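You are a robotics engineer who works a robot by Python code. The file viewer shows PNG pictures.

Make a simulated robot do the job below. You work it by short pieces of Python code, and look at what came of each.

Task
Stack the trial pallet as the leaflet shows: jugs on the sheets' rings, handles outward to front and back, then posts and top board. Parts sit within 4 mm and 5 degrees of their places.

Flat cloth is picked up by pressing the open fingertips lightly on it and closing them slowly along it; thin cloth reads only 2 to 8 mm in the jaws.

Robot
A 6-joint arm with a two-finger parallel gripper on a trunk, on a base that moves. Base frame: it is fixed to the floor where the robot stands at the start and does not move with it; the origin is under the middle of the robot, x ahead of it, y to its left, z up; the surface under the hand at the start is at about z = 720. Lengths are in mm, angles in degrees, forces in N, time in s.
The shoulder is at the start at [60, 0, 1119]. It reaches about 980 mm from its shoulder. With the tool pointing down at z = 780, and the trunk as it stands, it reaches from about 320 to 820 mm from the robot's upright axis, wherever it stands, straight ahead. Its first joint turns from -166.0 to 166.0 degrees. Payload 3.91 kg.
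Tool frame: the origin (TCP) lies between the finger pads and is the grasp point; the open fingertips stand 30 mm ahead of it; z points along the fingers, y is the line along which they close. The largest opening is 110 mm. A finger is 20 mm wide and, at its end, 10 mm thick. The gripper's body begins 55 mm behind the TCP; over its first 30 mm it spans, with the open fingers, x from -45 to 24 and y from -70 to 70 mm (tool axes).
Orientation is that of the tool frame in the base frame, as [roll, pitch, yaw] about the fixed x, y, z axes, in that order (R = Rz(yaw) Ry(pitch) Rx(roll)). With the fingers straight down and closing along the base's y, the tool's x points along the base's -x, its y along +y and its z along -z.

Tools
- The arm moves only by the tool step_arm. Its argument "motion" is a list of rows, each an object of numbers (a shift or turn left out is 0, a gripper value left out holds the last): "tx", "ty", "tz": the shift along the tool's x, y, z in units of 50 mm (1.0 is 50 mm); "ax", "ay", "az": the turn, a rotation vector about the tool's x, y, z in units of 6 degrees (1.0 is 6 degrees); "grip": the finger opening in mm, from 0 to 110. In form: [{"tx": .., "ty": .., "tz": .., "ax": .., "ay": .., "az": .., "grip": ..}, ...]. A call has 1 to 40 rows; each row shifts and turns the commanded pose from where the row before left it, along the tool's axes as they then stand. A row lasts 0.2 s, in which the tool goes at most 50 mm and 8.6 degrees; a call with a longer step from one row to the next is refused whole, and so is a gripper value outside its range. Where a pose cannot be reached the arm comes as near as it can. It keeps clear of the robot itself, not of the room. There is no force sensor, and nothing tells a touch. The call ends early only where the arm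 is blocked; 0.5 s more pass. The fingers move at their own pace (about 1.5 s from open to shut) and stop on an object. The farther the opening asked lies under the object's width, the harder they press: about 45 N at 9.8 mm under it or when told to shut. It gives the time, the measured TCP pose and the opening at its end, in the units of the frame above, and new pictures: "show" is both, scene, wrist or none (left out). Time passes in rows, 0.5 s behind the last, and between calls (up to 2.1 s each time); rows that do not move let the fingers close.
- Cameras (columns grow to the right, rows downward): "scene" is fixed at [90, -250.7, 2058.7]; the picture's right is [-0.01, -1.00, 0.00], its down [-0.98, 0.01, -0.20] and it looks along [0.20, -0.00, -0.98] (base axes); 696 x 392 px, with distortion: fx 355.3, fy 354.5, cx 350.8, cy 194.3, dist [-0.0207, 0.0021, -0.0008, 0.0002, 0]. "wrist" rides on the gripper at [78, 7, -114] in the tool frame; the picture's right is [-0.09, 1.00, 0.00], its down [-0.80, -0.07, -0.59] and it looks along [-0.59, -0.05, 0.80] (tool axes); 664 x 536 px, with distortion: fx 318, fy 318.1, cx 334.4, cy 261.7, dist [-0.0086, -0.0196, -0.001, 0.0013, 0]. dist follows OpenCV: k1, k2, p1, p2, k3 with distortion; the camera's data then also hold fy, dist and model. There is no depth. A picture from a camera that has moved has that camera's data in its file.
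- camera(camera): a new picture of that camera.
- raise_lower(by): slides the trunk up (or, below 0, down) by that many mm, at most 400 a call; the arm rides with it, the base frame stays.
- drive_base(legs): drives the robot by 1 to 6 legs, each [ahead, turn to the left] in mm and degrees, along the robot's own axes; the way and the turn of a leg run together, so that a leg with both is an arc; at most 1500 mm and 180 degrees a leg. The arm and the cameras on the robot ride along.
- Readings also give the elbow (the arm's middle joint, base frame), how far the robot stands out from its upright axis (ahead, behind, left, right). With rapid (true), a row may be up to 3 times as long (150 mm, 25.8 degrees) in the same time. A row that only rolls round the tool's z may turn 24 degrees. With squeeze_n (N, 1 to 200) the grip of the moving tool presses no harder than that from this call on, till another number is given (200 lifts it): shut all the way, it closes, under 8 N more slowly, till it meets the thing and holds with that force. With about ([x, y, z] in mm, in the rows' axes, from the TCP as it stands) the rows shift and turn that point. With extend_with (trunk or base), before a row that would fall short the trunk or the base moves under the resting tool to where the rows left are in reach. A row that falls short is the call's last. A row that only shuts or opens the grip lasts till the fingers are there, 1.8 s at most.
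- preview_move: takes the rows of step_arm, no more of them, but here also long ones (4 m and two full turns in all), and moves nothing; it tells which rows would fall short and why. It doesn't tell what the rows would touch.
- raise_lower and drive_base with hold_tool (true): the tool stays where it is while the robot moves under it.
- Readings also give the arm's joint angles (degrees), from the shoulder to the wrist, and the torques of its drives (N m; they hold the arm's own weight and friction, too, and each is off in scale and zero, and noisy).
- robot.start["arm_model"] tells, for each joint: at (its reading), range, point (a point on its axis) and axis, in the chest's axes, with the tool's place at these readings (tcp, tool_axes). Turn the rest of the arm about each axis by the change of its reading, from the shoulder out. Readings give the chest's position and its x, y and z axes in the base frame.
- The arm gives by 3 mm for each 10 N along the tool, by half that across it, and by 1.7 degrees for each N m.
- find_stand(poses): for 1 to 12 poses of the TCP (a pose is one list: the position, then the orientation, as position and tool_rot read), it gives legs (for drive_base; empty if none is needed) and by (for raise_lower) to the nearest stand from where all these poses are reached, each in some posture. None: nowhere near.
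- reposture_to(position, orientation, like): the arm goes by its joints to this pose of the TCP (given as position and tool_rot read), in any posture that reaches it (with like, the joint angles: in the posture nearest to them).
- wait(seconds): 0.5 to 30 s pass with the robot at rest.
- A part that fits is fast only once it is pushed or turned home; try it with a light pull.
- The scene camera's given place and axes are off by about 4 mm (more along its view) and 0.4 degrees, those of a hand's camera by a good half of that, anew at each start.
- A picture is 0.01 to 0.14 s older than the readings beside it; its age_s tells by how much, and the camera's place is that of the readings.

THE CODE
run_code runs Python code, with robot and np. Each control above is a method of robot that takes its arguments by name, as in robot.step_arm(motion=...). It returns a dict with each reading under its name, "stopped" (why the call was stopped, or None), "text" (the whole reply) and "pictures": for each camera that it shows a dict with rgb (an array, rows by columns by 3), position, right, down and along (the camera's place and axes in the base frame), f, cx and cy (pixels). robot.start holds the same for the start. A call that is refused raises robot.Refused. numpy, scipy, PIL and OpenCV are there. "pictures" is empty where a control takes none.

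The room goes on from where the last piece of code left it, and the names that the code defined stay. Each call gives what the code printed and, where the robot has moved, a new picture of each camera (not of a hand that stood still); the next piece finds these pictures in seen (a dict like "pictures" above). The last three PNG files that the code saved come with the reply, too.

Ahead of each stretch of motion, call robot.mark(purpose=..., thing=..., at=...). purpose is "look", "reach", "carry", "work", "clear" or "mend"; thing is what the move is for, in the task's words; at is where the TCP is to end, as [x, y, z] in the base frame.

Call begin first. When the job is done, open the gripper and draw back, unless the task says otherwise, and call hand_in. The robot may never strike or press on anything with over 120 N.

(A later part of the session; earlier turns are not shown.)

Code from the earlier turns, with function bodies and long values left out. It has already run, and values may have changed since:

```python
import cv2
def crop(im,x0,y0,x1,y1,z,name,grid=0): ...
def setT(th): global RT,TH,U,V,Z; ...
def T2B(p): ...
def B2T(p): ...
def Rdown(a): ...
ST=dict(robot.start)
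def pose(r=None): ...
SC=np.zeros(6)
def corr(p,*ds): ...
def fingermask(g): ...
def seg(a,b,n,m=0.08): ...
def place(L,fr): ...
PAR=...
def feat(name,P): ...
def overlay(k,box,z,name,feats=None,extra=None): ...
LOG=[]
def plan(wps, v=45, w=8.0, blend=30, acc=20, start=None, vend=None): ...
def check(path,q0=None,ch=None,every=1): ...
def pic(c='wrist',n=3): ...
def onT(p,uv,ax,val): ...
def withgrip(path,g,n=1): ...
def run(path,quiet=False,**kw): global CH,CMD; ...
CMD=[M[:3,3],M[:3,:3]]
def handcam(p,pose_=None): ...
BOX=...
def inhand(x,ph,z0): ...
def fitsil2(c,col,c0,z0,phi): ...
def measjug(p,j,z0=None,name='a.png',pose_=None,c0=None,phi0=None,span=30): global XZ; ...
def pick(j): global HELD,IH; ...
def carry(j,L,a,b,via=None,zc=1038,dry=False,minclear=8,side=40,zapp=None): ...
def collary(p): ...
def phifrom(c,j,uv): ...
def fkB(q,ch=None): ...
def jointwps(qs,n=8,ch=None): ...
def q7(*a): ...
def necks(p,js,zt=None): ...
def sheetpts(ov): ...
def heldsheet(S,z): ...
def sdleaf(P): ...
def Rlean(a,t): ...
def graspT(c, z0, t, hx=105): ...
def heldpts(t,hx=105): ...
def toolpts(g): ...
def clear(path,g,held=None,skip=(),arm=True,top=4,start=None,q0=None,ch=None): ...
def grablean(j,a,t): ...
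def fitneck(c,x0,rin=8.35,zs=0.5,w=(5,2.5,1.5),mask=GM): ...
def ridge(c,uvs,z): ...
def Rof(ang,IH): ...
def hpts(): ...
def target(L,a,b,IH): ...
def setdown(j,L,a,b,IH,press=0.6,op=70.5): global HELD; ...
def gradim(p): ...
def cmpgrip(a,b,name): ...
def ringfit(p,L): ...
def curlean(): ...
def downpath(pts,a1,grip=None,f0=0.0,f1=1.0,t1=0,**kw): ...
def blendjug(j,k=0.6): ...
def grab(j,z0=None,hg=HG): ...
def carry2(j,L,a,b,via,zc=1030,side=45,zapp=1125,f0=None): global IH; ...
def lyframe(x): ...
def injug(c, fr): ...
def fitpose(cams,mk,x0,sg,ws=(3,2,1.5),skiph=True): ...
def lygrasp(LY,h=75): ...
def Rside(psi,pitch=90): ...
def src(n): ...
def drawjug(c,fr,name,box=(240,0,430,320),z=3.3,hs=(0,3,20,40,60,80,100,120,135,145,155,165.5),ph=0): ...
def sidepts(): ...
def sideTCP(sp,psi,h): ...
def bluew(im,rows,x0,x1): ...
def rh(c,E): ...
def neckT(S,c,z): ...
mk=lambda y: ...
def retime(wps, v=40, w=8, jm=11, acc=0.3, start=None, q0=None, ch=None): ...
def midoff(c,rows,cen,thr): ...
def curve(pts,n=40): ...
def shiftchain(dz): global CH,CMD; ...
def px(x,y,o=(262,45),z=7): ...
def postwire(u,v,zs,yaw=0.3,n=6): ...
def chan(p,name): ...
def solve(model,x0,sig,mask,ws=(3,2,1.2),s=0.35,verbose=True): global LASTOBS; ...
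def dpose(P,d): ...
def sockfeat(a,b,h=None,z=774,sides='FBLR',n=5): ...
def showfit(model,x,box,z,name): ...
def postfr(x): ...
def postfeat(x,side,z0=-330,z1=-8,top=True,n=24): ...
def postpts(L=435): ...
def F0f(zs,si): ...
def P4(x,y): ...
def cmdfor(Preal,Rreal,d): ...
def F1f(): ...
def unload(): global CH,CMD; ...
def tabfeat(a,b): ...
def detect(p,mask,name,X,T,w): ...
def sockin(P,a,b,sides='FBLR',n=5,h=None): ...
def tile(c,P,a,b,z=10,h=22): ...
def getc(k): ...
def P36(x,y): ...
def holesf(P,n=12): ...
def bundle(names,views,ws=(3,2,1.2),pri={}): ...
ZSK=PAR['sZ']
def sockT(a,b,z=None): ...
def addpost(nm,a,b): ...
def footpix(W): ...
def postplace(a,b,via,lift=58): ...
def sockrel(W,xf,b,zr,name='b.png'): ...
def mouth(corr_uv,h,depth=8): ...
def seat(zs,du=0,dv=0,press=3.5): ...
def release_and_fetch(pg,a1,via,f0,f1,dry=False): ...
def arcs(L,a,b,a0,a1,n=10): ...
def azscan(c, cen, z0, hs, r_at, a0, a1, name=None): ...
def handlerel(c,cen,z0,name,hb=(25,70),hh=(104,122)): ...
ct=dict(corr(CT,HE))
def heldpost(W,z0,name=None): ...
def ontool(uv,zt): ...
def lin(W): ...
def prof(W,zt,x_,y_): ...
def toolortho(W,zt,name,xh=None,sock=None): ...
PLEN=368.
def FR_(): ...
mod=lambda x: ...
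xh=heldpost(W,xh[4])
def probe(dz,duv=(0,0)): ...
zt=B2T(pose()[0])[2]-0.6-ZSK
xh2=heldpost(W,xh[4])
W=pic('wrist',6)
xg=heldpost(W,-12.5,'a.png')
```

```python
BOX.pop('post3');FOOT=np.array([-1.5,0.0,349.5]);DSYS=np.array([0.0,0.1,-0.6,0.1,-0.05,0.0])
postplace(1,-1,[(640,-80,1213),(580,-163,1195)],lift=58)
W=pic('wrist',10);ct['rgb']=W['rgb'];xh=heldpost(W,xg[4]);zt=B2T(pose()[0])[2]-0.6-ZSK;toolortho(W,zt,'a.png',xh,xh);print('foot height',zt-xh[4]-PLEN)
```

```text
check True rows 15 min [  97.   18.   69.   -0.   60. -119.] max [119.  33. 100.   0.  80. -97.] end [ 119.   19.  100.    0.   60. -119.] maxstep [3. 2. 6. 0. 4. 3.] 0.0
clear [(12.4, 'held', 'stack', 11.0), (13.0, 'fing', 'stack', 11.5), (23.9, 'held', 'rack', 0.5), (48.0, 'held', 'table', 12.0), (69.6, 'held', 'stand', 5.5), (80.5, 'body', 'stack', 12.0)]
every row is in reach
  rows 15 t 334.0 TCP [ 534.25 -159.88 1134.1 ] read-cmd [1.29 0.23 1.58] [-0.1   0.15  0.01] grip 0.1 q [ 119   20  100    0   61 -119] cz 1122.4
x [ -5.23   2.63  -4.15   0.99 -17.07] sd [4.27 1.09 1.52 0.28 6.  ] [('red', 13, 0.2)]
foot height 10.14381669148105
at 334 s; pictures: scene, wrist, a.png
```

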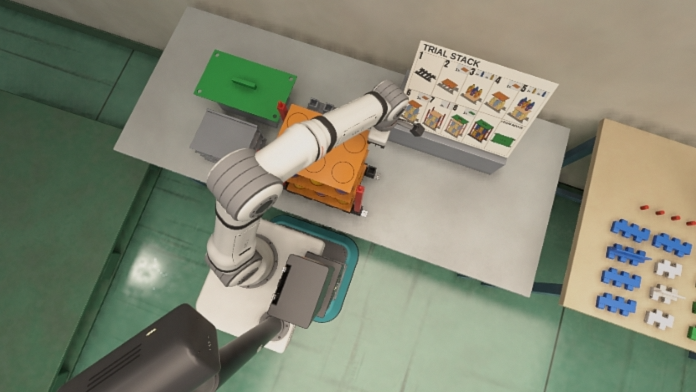

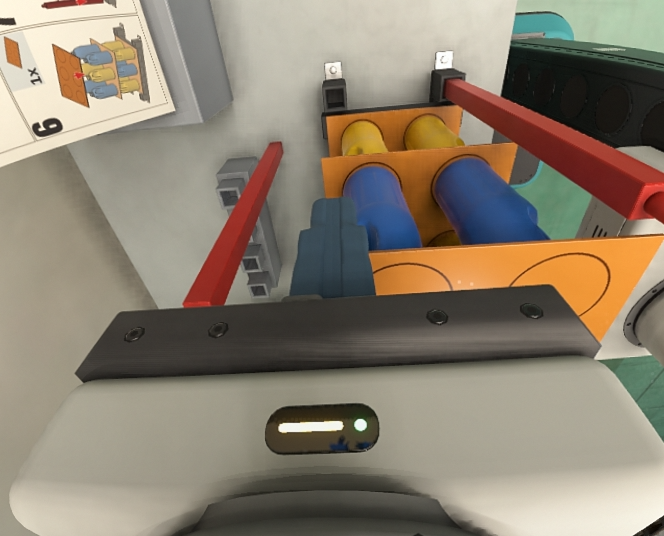

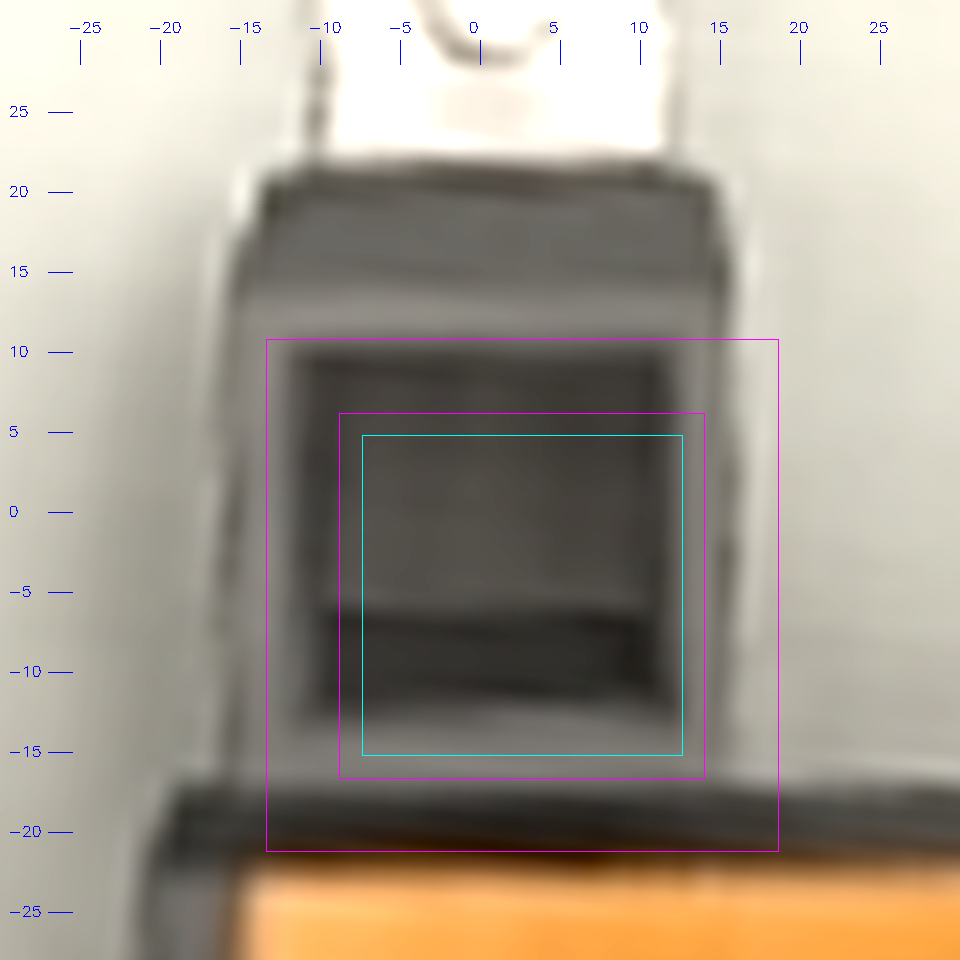

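```python
W=pic('wrist',10);S=pic('scene',6);crop(W,150,110,330,330,5,'a.png',10);crop(S,300,50,440,220,7,'b.png',10)
print(LOG[-1][5]['text'])
c=handcam(W)
for z in (721.5,760,800):print(z,onT(c,np.array([[270,143],[283,141.5]]),2,z))
```

```text
time_s: 334.0
position: [445.6, -335.3, 1134.1]
tool_rot: [179.9, 0.0, -109.9]
grip_width: 0.1
joint angles: [119.2, 19.6, 0.0, 99.8, 0.0, 60.7, -119.2]
joint torques: [0.26, -16.89, 0.22, -8.81, 0.02, -0.04, -0.15]
elbow: [227.2, -80.1, 1485.7]
joints allow a turn about the tool's z of: [290.0, -50.0]
trunk travel left (down, up): [-549.0, 61.0]
robot x, y, heading: [92.7, -4.0, 70.1]
stands out: [260.0, 292.0, 263.0, 502.0]
chest position: [91.4, -6.6, 1122.4]
chest axes: [[0.3411, 0.94, 0.0001], [-0.94, 0.3411, -0.0001], [-0.0001, -0.0001, 1.0]]
721.5 [[643.38 -92.91 721.5 ]
 [621.97 -93.51 721.5 ]]
760 [[ 634.83 -103.54  760.  ]
 [ 614.99 -104.1   760.  ]]
800 [[ 625.95 -114.59  800.  ]
 [ 607.74 -115.1   800.  ]]
at 334 s; pictures: a.png, b.png
```

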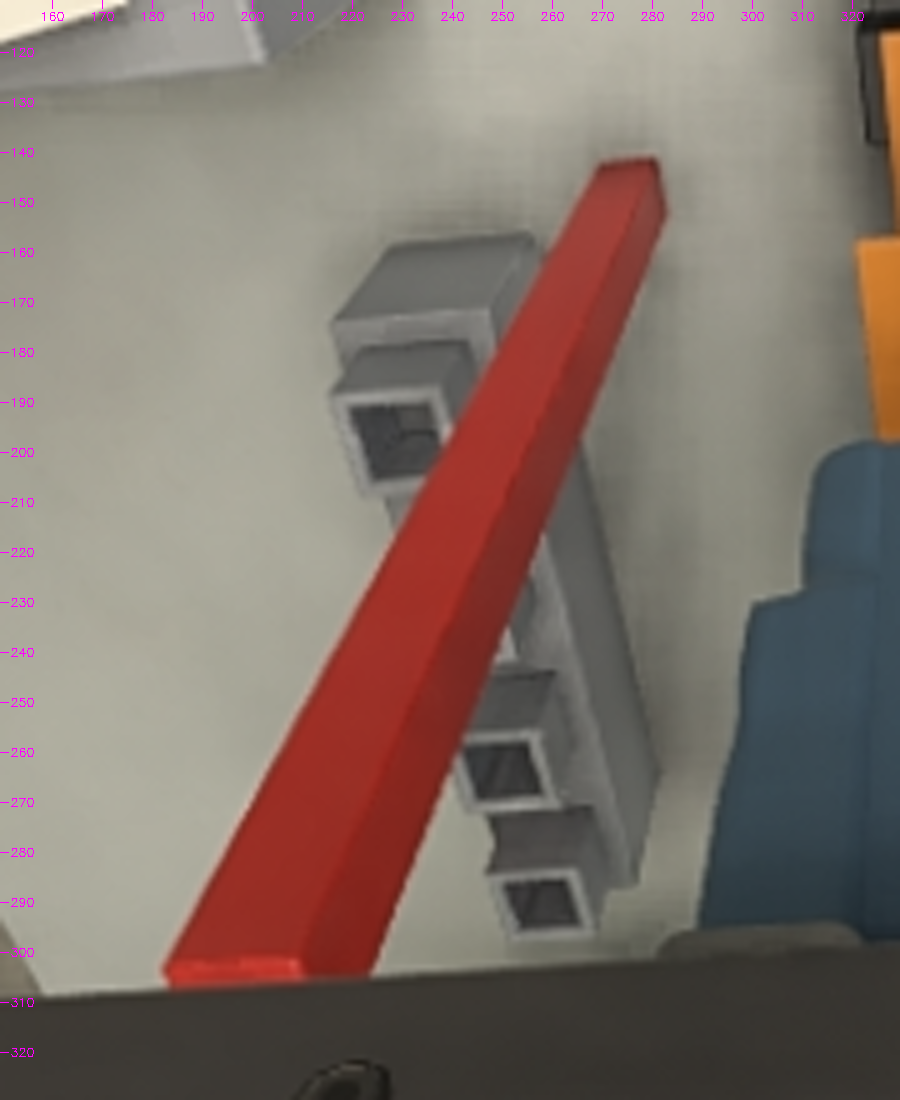

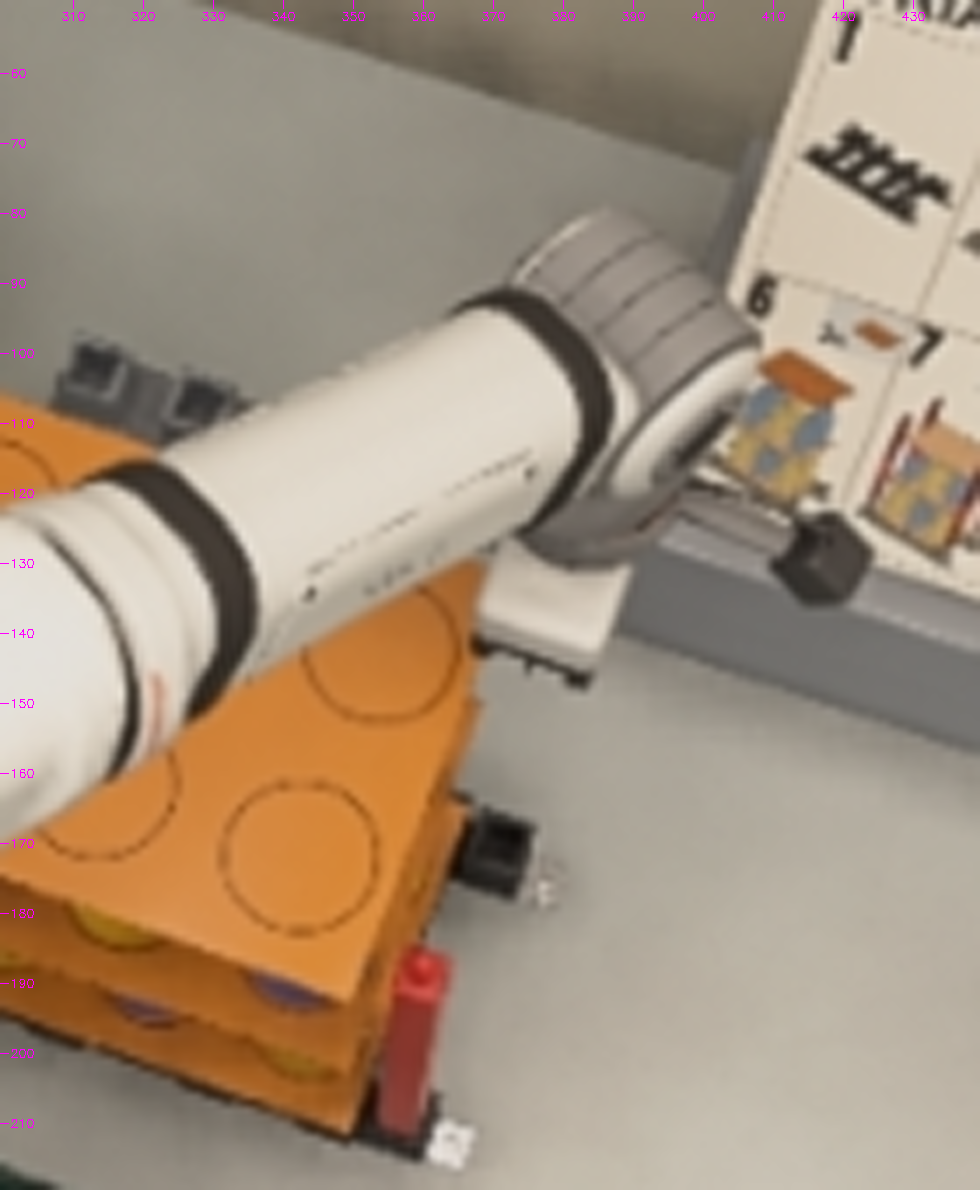

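```python
m=fingermask(0);cv2.fillPoly(m,[np.array([[440,70],[664,150],[664,240],[440,105]],np.int32)],1)
def FR2():return [('ringL3',)+feat('ringL3',PAR),('edgeL1',)+feat('edgeL1:R',PAR),('edgeL2',)+feat('edgeL2:R',PAR),('edgeL3',)+feat('edgeL3:B',PAR),('drk+',)+sockin(PAR,1,-1)]+[('ring',)+arcs(L,a,-1,-170,-20) for L in('L1','L2') for a in (1,-1)]
P0=[CMD[0].copy(),CMD[1].copy()];mod=lambda x:(handcam(W,dpose(P0,x)),FR2())
d=solve(mod,[0.5,0.2,0,-.1,.1,0],[1.5,1.5,1.5,.25,.25,.2],m);cl=handcam(W,dpose(P0,d));showfit(mod,d,(310,60,664,330),3.5,'b.png')
def loosef(x):
    # foot u,v ; top du,dv ; yaw ; length
    ax=np.array([x[2],x[3],x[5]]);ax/=np.linalg.norm(ax);e=np.array([np.cos(np.radians(x[4])),np.sin(np.radians(x[4])),0]);e-=ax*(e@ax);e/=np.linalg.norm(e);fr=(T2B([x[0],x[1],721.5]),RT@np.c_[e,np.cross(ax,e),ax]);L=x[5]
    return cl,[('red',)+place([seg([10,-10,8],[10,-10,L-4],40,0.0),seg([-10,10,8],[-10,10,L-40],40,0.0)],fr),('lum',)+place([seg([-10,-10,30],[-10,-10,L-4],40,0.0)],fr),('red',)+place([seg([-10,-10,0],[10,-10,0],6,0.2),seg([-10,-10,0],[-10,10,0],5,0.2)],fr),('red',)+place([seg([-10,-10,L],[10,-10,L],7,0.15)],fr)]
for L in (360,368,376):print(L,onT(cl,np.array([[182.5,303],[209.5,301.5]]),2,721.5+L)[:,:2].round(1).tolist())
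print(onT(cl,np.array([[269.3,142],[280.8,141],[282.8,152]]),2,721.5)[:,:2].round(1).tolist())
xl=solve(loosef,[634,-82,0,0,0,368],[5,5,5,5,5,10],fingermask(0),ws=(5,3,2,1.2));showfit(loosef,xl,(170,125,300,320),5.5,'a.png')
```

```text
x [ 0.84  0.97 -1.51 -0.13  0.27 -0.03] sd [0.51 0.39 0.32 0.06 0.09 0.1 ] [('ringL3', 11, 0.1), ('edgeL1', 14, 0.1), ('edgeL2', 4, 0.28), ('drk+', 16, 0.51), ('ring', 10, 0.08), ('ring', 9, 0.05), ('ring', 10, 0.15), ('ring', 9, 0.24)]
360 [[648.8, -86.9], [628.9, -86.8]]
368 [[642.9, -94.2], [624.0, -94.1]]
376 [[637.1, -101.5], [619.1, -101.4]]
[[642.6, -95.2], [623.9, -95.2], [623.8, -77.5]]
x [634.02 -84.82   7.15  10.8   -0.21 366.12] sd [0.33 0.4  1.22 1.63 0.83 9.98] [('red', 77, 0.16), ('lum', 11, 0.18), ('red', 11, 0.27)]
at 334 s; pictures: b.png, a.png
```

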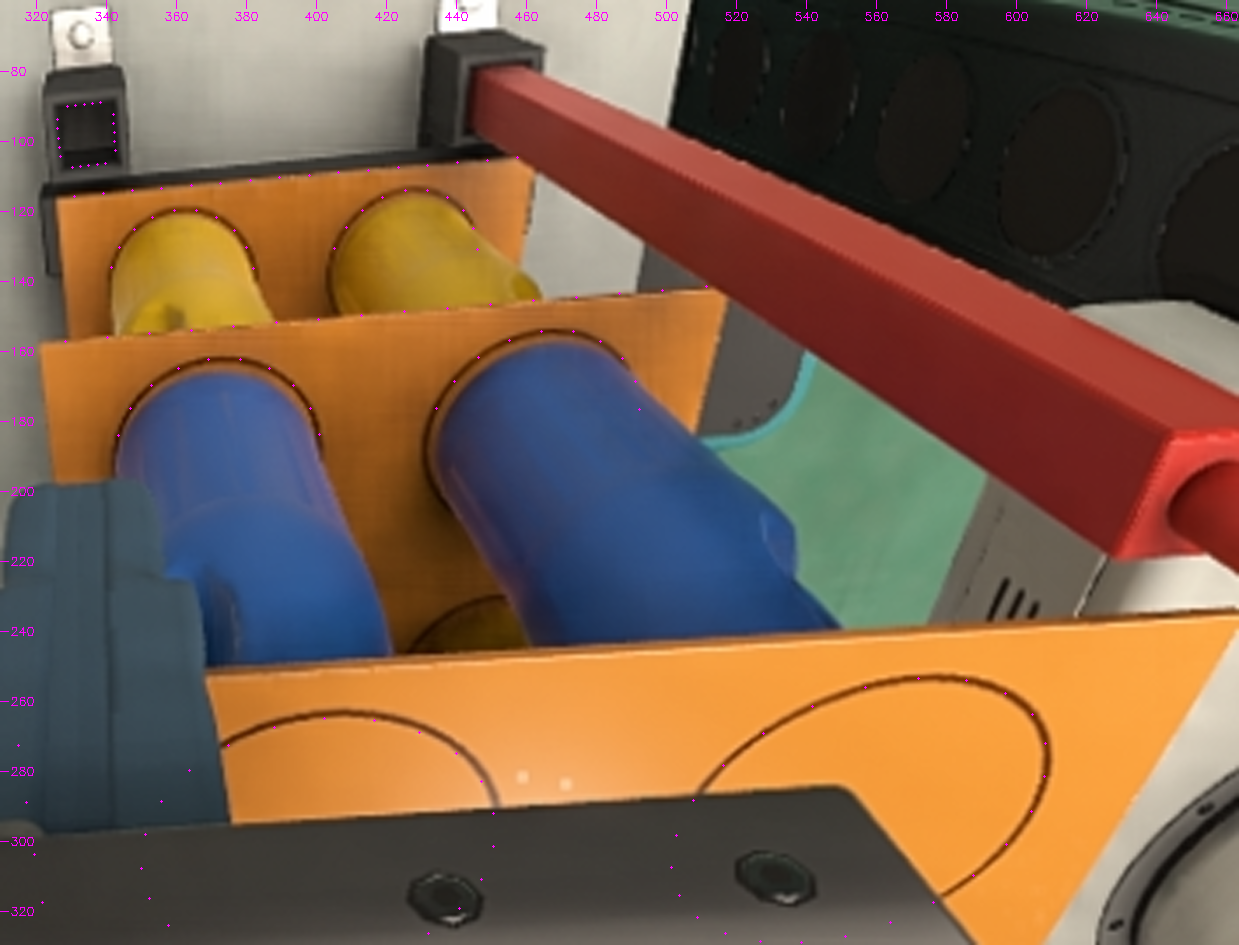

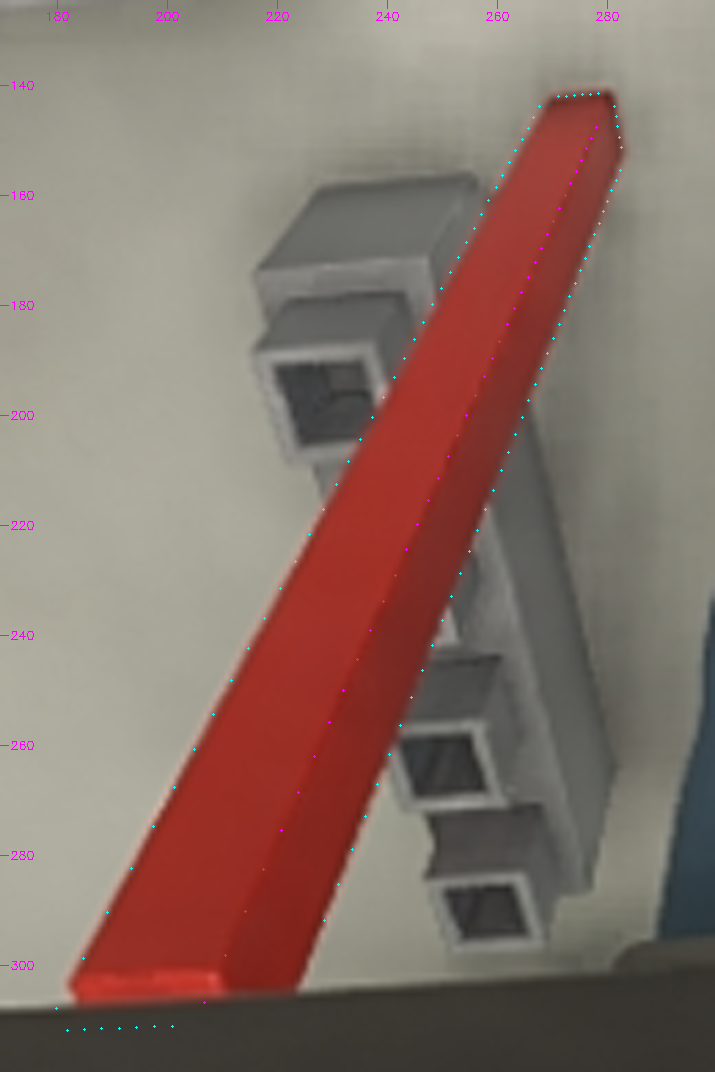

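```python
S=pic('scene',5);heldsheet(S,1106.4)
PLEN=368.5;pl_=np.array([633.4,-84.8]);BOX['loose']=([pl_[0]-10,pl_[1]-10,721],[pl_[0]+10,pl_[1]+10,1113])
Rg=Rdown(-90.1);p0=B2T(CMD[0]);pg=np.array([pl_[0]-0.5,pl_[1]+0.5,1090-15.])
path=plan([(T2B(p0+[15,12,24]),CMD[1],54),(T2B([pg[0]-12,pg[1]-9,1168]),Rg,54),(T2B([pg[0],pg[1],1158]),Rg,54),(T2B(pg),Rg,54)],v=24,acc=8,blend=10)
ok=check(path)[0];o=clear(path,54,top=6);print([B2T(p_).round().tolist() for p_,_,_ in path]);assert ok and o[0][0]>7
robot.mark(purpose='mend',thing='dropped post',at=T2B(pg).tolist())
run(path[:7]) if False else None
k=max(i for i,(p_,_,_) in enumerate(path) if B2T(p_)[2]>1150);print(k,len(path))
hover=plan([(T2B(p0+[15,12,22]),CMD[1],54),(T2B([pg[0]-12,pg[1]-9,1162]),Rg,54),(T2B([pg[0],pg[1],1152]),Rg,54)],v=28,acc=9,blend=10)
assert clear(hover,54)[0][0]>7
run(hover);W=pic('wrist',8);c=handcam(W)
md=lambda x:(c,postfeat(x,-1,z0=-355,z1=-8,top=True));xp=solve(md,[pl_[0],pl_[1],1090,0,0,0],[3,3,2,2,3,2],fingermask(54),ws=(4,2,1.2));showfit(md,xp,(290,60,380,230),6,'a.png')
```

```text
hdu=453.02(0.39) hdv=-12.28(0.36) hdyaw=-0.43(0.26)
[('tmp', 'ringhd', 75, 0.1)]
check True rows 13 min [ 108.   19.   85.   -0.   58. -119.] max [ 119.   31.  100.    0.   69. -107.] end [ 108.   31.   91.   -0.   58. -107.] maxstep [2. 2. 3. 0. 3. 2.] 0.0
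clear [(10.0, 'fing', 'stack', 1.5), (16.2, 'fing', 'loose', 8.5), (17.0, 'body', 'loose', 13.0), (35.4, 'body', 'stack', 13.0), (63.1, 'cam', 'loose', 13.0), (64.0, 'j7', 'loose', 13.0)]
[[536.0, -158.0, 1137.0], [542.0, -153.0, 1146.0], [553.0, -144.0, 1157.0], [570.0, -131.0, 1160.0], [588.0, -118.0, 1163.0], [605.0, -106.0, 1166.0], [621.0, -93.0, 1166.0], [632.0, -85.0, 1153.0], [633.0, -84.0, 1131.0], [633.0, -84.0, 1110.0], [633.0, -84.0, 1091.0], [633.0, -84.0, 1079.0], [633.0, -84.0, 1075.0]]
7 13
clear [(9.7, 'fing', 'stack', 1.5), (16.8, 'fing', 'loose', 6.5), (83.1, 'body', 'stack', 0.5), (85.6, 'body', 'loose', 0.5)]
  rows 8 t 336.0 TCP [ 633.72  -84.06 1150.9 ] read-cmd [ 0.82  0.24 -1.1 ] [-0.1  0.2 -0. ] grip 54.8 q [ 108   27   85    0   68 -107] cz 1122.4
x [ 634.02  -83.39 1088.57    0.35    1.07    0.26] sd [0.12 0.48 1.08 0.85 0.32 1.28] [('red', 48, 0.05), ('lum', 5, 0.6), ('red', 10, 0.12), ('lum', 5, 0.28)]
at 336 s; pictures: scene, wrist, a.png
```

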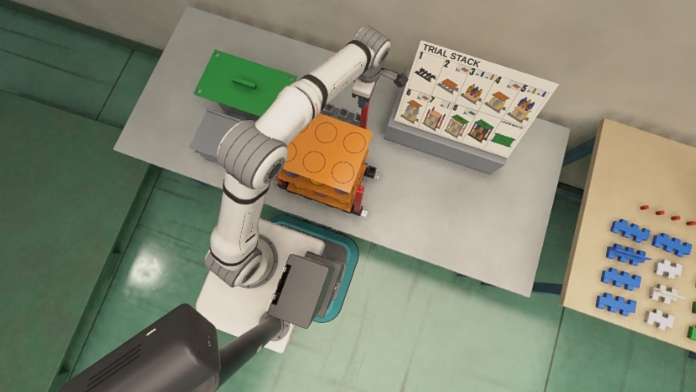

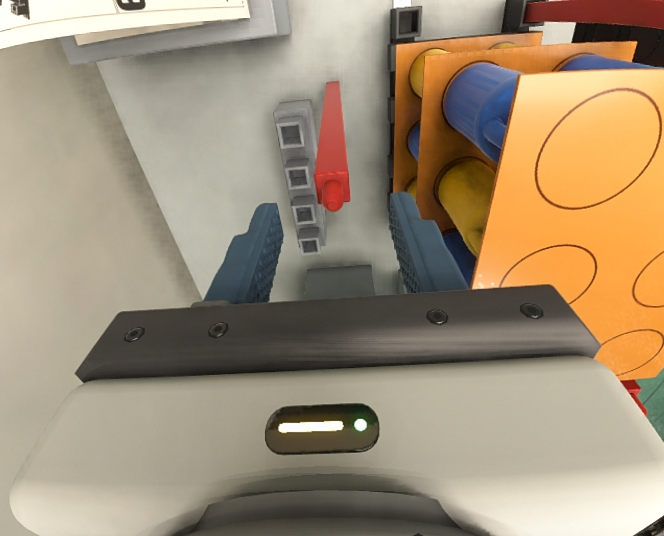

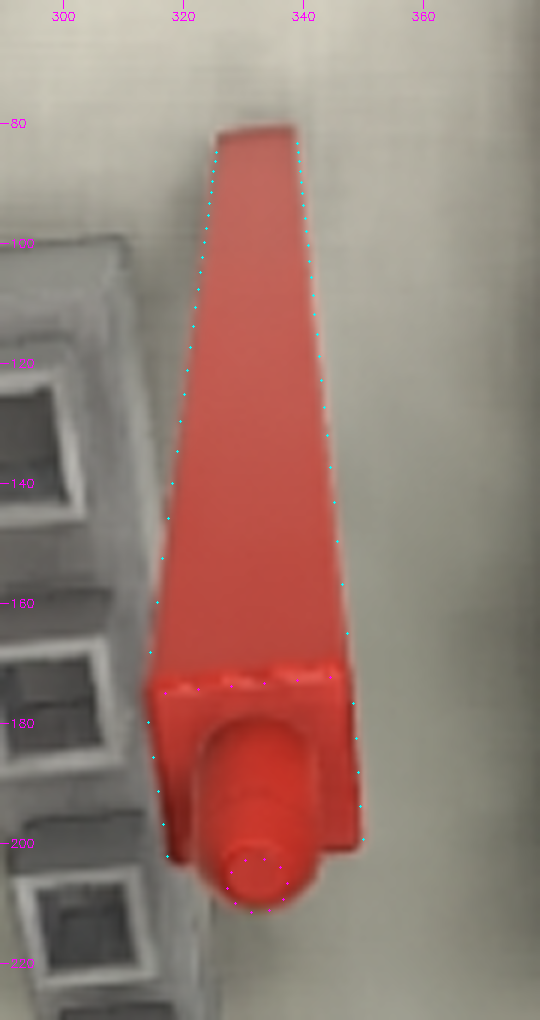

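```python
pg=np.array([634.0,-83.8,1073.]);Rg=Rdown(-89.8)
path=plan([(T2B(pg+[0,0,40]),Rg),(T2B(pg),Rg)],v=26,acc=10,blend=6);assert check(path)[0]
robot.mark(purpose='mend',thing='dropped post',at=T2B(pg).tolist())
run(withgrip(path,0),squeeze_n=45);W=pic('wrist',8);ct['rgb']=W['rgb'];xg=heldpost(W,-16,'a.png');print('shoulder',B2T(pose()[0])[2]-xg[4]);WG5=W
```

```text
check True rows 6 min [ 108.   27.   86.   -0.   57. -107.] max [ 108.   31.   91.   -0.   67. -107.] end [ 108.   31.   91.   -0.   57. -107.] maxstep [0. 1. 2. 0. 3. 0.] 0.0
  rows 7 t 338.4 TCP [ 633.05  -84.84 1071.6 ] read-cmd [-0.95 -1.04 -1.4 ] [-0.   0.2 -0.3] grip 19.3 q [ 108   31   91    0   58 -107] cz 1122.4
x [  0.08   0.76  -1.66   0.09 -16.25] sd [0.3  0.12 0.37 0.07 0.53] [('red', 140, 0.18), ('red', 7, 0.3), ('red-', 9, 0.16)]
shoulder 1087.854421858356
at 338 s; pictures: scene, wrist, a.png
```

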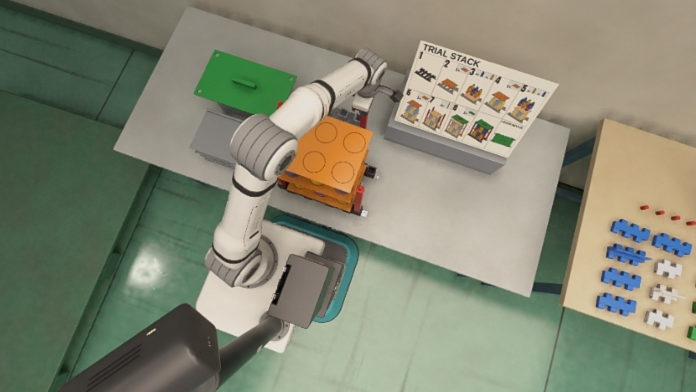

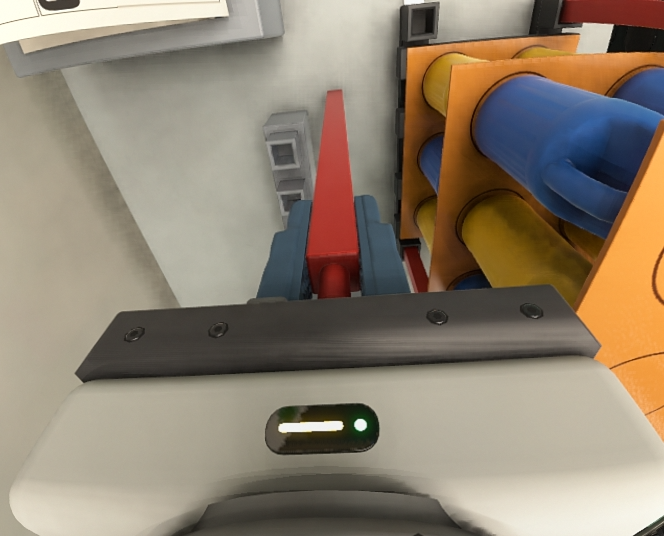

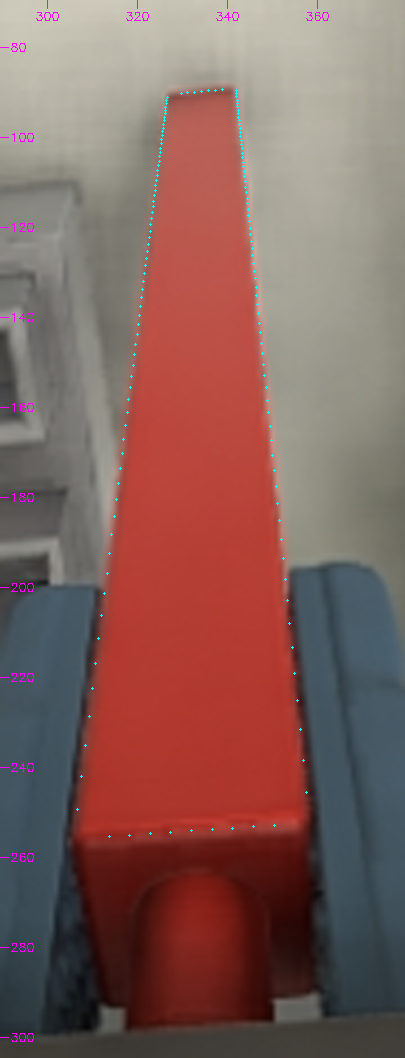

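```python
BOX.pop('loose');PLEN=366.7;FOOT=np.array([0.2,0.7,350.4]);DSYS=np.array([0.3,0.5,-0.6,0.1,-0.1,0.0])
p0=B2T(CMD[0]);Rr=Rdown(-90+PAR['pyaw']);tp,tR=cmdfor(T2B(sockT(1,-1,ZSK+8))-Rr@FOOT,Rr,DSYS*[1,1,1,-1,-1,1]);t=B2T(tp)
path=plan([(T2B(p0+[0,0,35]),CMD[1]),(T2B([600,-145,1148]),tR),(T2B([560,-162,1154]),tR),(T2B(t+[0,0,20]),tR),(tp,tR)],v=22,acc=7,blend=12)
ok=check(path)[0];o=clear(path[2:],20,postpts(366),start=path[1][:2],top=6);assert ok and o[0][0]>8
robot.mark(purpose='carry',thing='post',at=T2B([t[0],t[1],1088.5]).tolist())
run(path);assert ST['grip_width']>15
W=pic('wrist',10);ct['rgb']=W['rgb'];xh=heldpost(W,xg[4]);zt=B2T(pose()[0])[2]-0.6-ZSK;toolortho(W,zt,'a.png',xh,xh);print('foot height',zt-xh[4]-PLEN)
```

```text
check True rows 13 min [ 108.   19.   88.   -0.   58. -119.] max [ 119.   31.  100.    0.   66. -107.] end [ 119.   19.  100.    0.   60. -119.] maxstep [2. 2. 4. 0. 2. 2.] 0.0
clear [(11.1, 'held', 'stack', 10.0), (11.7, 'fing', 'stack', 10.0), (14.4, 'held', 'pallet', 11.0), (22.0, 'held', 'rack', 0.5), (23.8, 'held', 'table', 0.5), (52.0, 'body', 'stack', 0.5)]
  rows 13 t 341.4 TCP [ 532.82 -159.77 1131.4 ] read-cmd [-0.53 -0.96 -0.02] [ 0.   -0.2   0.01] grip 18.8 q [ 119   19  100    0   60 -120] cz 1122.4
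x [  0.99   0.86  -1.54   0.12 -16.43] sd [0.26 0.12 0.37 0.07 0.54] [('red', 127, 0.07), ('red', 7, 0.09), ('red-', 9, 0.08)]
foot height 8.106296545557086
at 341 s; pictures: scene, wrist, a.png
```

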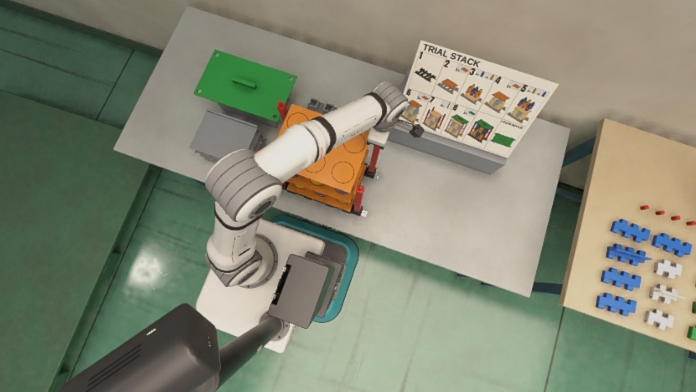

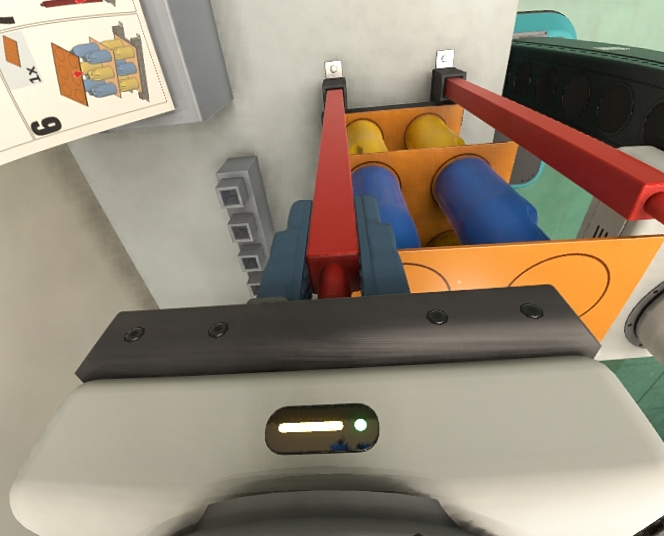

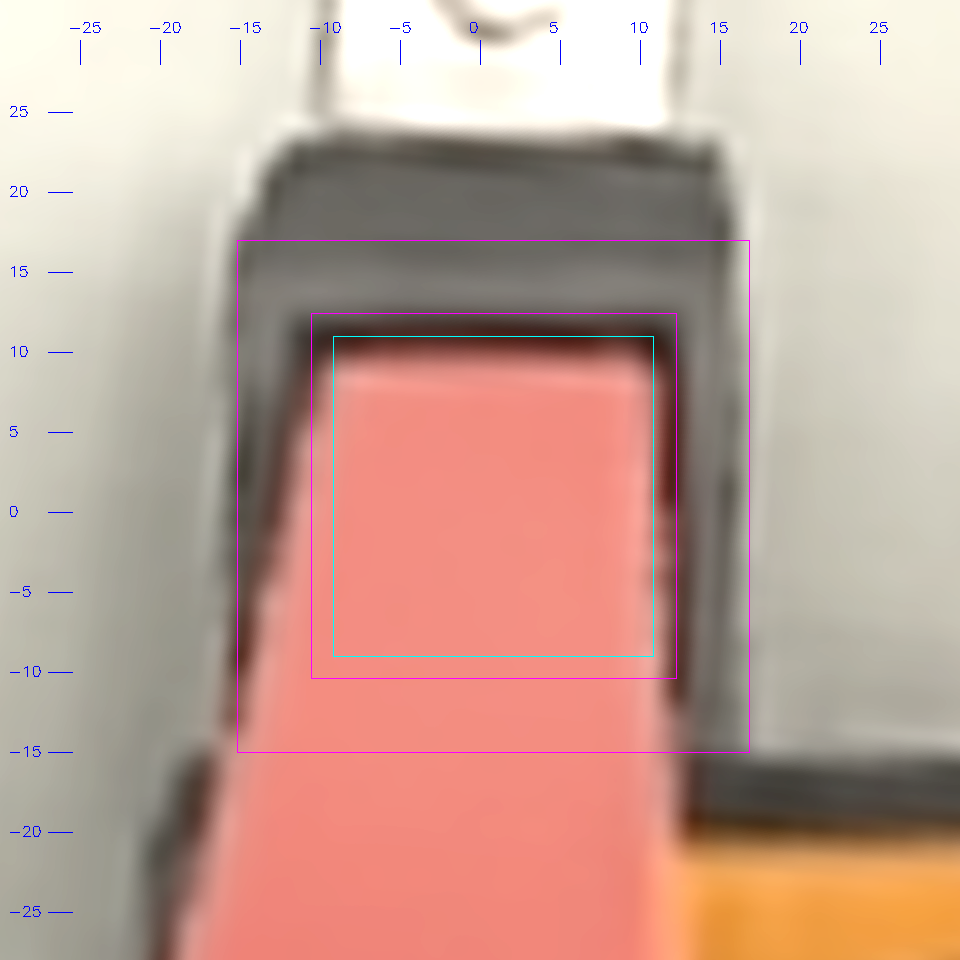

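```python
hb,dq=probe(18,(0.4,0.5));assert hb<3.5 and dq<1.5
seat(1105.2-16.4);W=pic('wrist',6);ct['rgb']=W['rgb'];xh2=heldpost(W,xh[4]);print('shoulder z',B2T(pose()[0])[2]-xh2[4])
```

```text
rows 4 t 342.6 TCP [ 533.1  -158.49 1112.3 ] read-cmd [-0.54 -0.01 -1.12] [ 0.   -0.07  0.01] grip 18.8 q [ 119   21  102    0   58 -119] cz 1122.4
went down 19.1 of 18 torque change [ 0.3  -0.74 -0.04 -0.07 -0.01 -0.09 -0.05]
check True rows 5 min [ 119.   21.  102.    0.   54. -119.] max [ 119.   22.  104.    0.   57. -119.] end [ 119.   22.  104.    0.   54. -119.] maxstep [0. 1. 1. 0. 1. 0.] 0.0
  rows 5 t 343.8 TCP [ 533.73 -156.45 1089.8 ] read-cmd [0.18 2.04 4.5 ] [-0.1  -0.16  0.01] grip 18.8 q [ 119   22  104    0   54 -119] cz 1122.6
torque change [ 0.48  4.67 -0.03  3.7   0.14  0.05 -0.07] z read 1089.8
x [ -2.74   0.42  -0.66   0.19 -17.68] sd [0.3  0.13 0.35 0.07 0.51] [('red', 128, 0.18), ('red', 7, 0.21), ('red-', 9, 0.09)]
shoulder z 1107.4750689877344
at 344 s; pictures: scene, wrist
```

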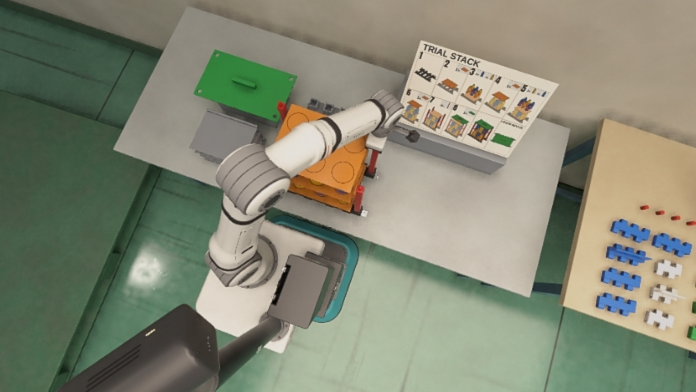

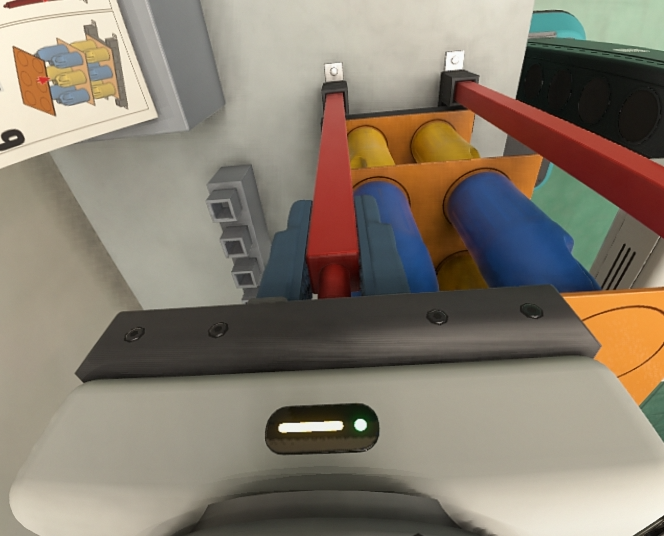

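```python
addpost('pBR',1,-1);BOX['board']=([555,210,700],[750,541,875.5]);BOX['rib']=([644,328,870],[660,423,902])
p0=B2T(CMD[0]);R0=CMD[1].copy();st=[T2B(p0+[0,0,3]),R0];Rb=Rdown(-90+PAR['byaw'])
path=plan([(T2B([p0[0],p0[1],1186]),R0),(T2B([600,20,1195]),Rb),(T2B([640,240,1130]),Rb),(T2B([652,368,1010]),Rb),(T2B([652,375.3,965]),Rb)],v=46,acc=12,blend=18,start=st)
ok=check(path)[0];o=clear(path,48,top=6,start=st);assert ok and o[0][0]>7
robot.mark(purpose='clear',thing='post',at=T2B([p0[0],p0[1],1186]).tolist());run([(st[0],R0,None),(st[0],R0,48)]);Wr=pic('wrist',4);Pr_=[CMD[0].copy(),CMD[1].copy()]
robot.mark(purpose='reach',thing='top board',at=T2B([652,375.3,907]).tolist());run(path)
W=pic('wrist',8);c=handcam(W);overlay(c,(0,0,664,330),2.3,'a.png',['board'],holesf(PAR)[0]);S=pic('scene',12);SP4=S
X=np.vstack([np.vstack([postwire(*sockT(a,b)[:2],(1105.5,),n=4),T2B(sockT(a,b,1127))[None]]) for a in(1,-1) for b in(1,-1)]);overlay(corr(S,SC),(245,90,390,220),8,'b.png',[],X);crop(Wr,290,60,390,310,4,'c.png');
```

```text
check True rows 20 min [  63.   16.   80.   -0.   52. -119.] max [119.  47. 103.   0.  69. -63.] end [ 63.  47.  81.   0.  52. -63.] maxstep [5. 4. 3. 0. 5. 5.] 0.0
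clear [(11.6, 'fing', 'stack', 0.5), (13.3, 'fing', 'pBR', 0.5), (18.4, 'body', 'pBR', 0.5), (36.6, 'fing', 'rib', 20.0), (40.3, 'body', 'stack', 0.5), (43.9, 'fing', 'pBL', 10.5)]
  rows 2 t 344.7 TCP [ 534.81 -157.65 1088.3 ] read-cmd [ 1.27  0.84 -0.  ] [-0.1  -0.16  0.01] grip 48.0 q [ 119   22  104    0   54 -119] cz 1122.3
  rows 20 t 349.7 TCP [652.62 376.18 967.1 ] read-cmd [0.62 0.88 2.1 ] [ 0.   -0.2   0.08] grip 48.0 q [ 63  47  80   0  52 -63] cz 1122.8
at 350 s; pictures: scene, wrist, a.png, b.png, c.png
```

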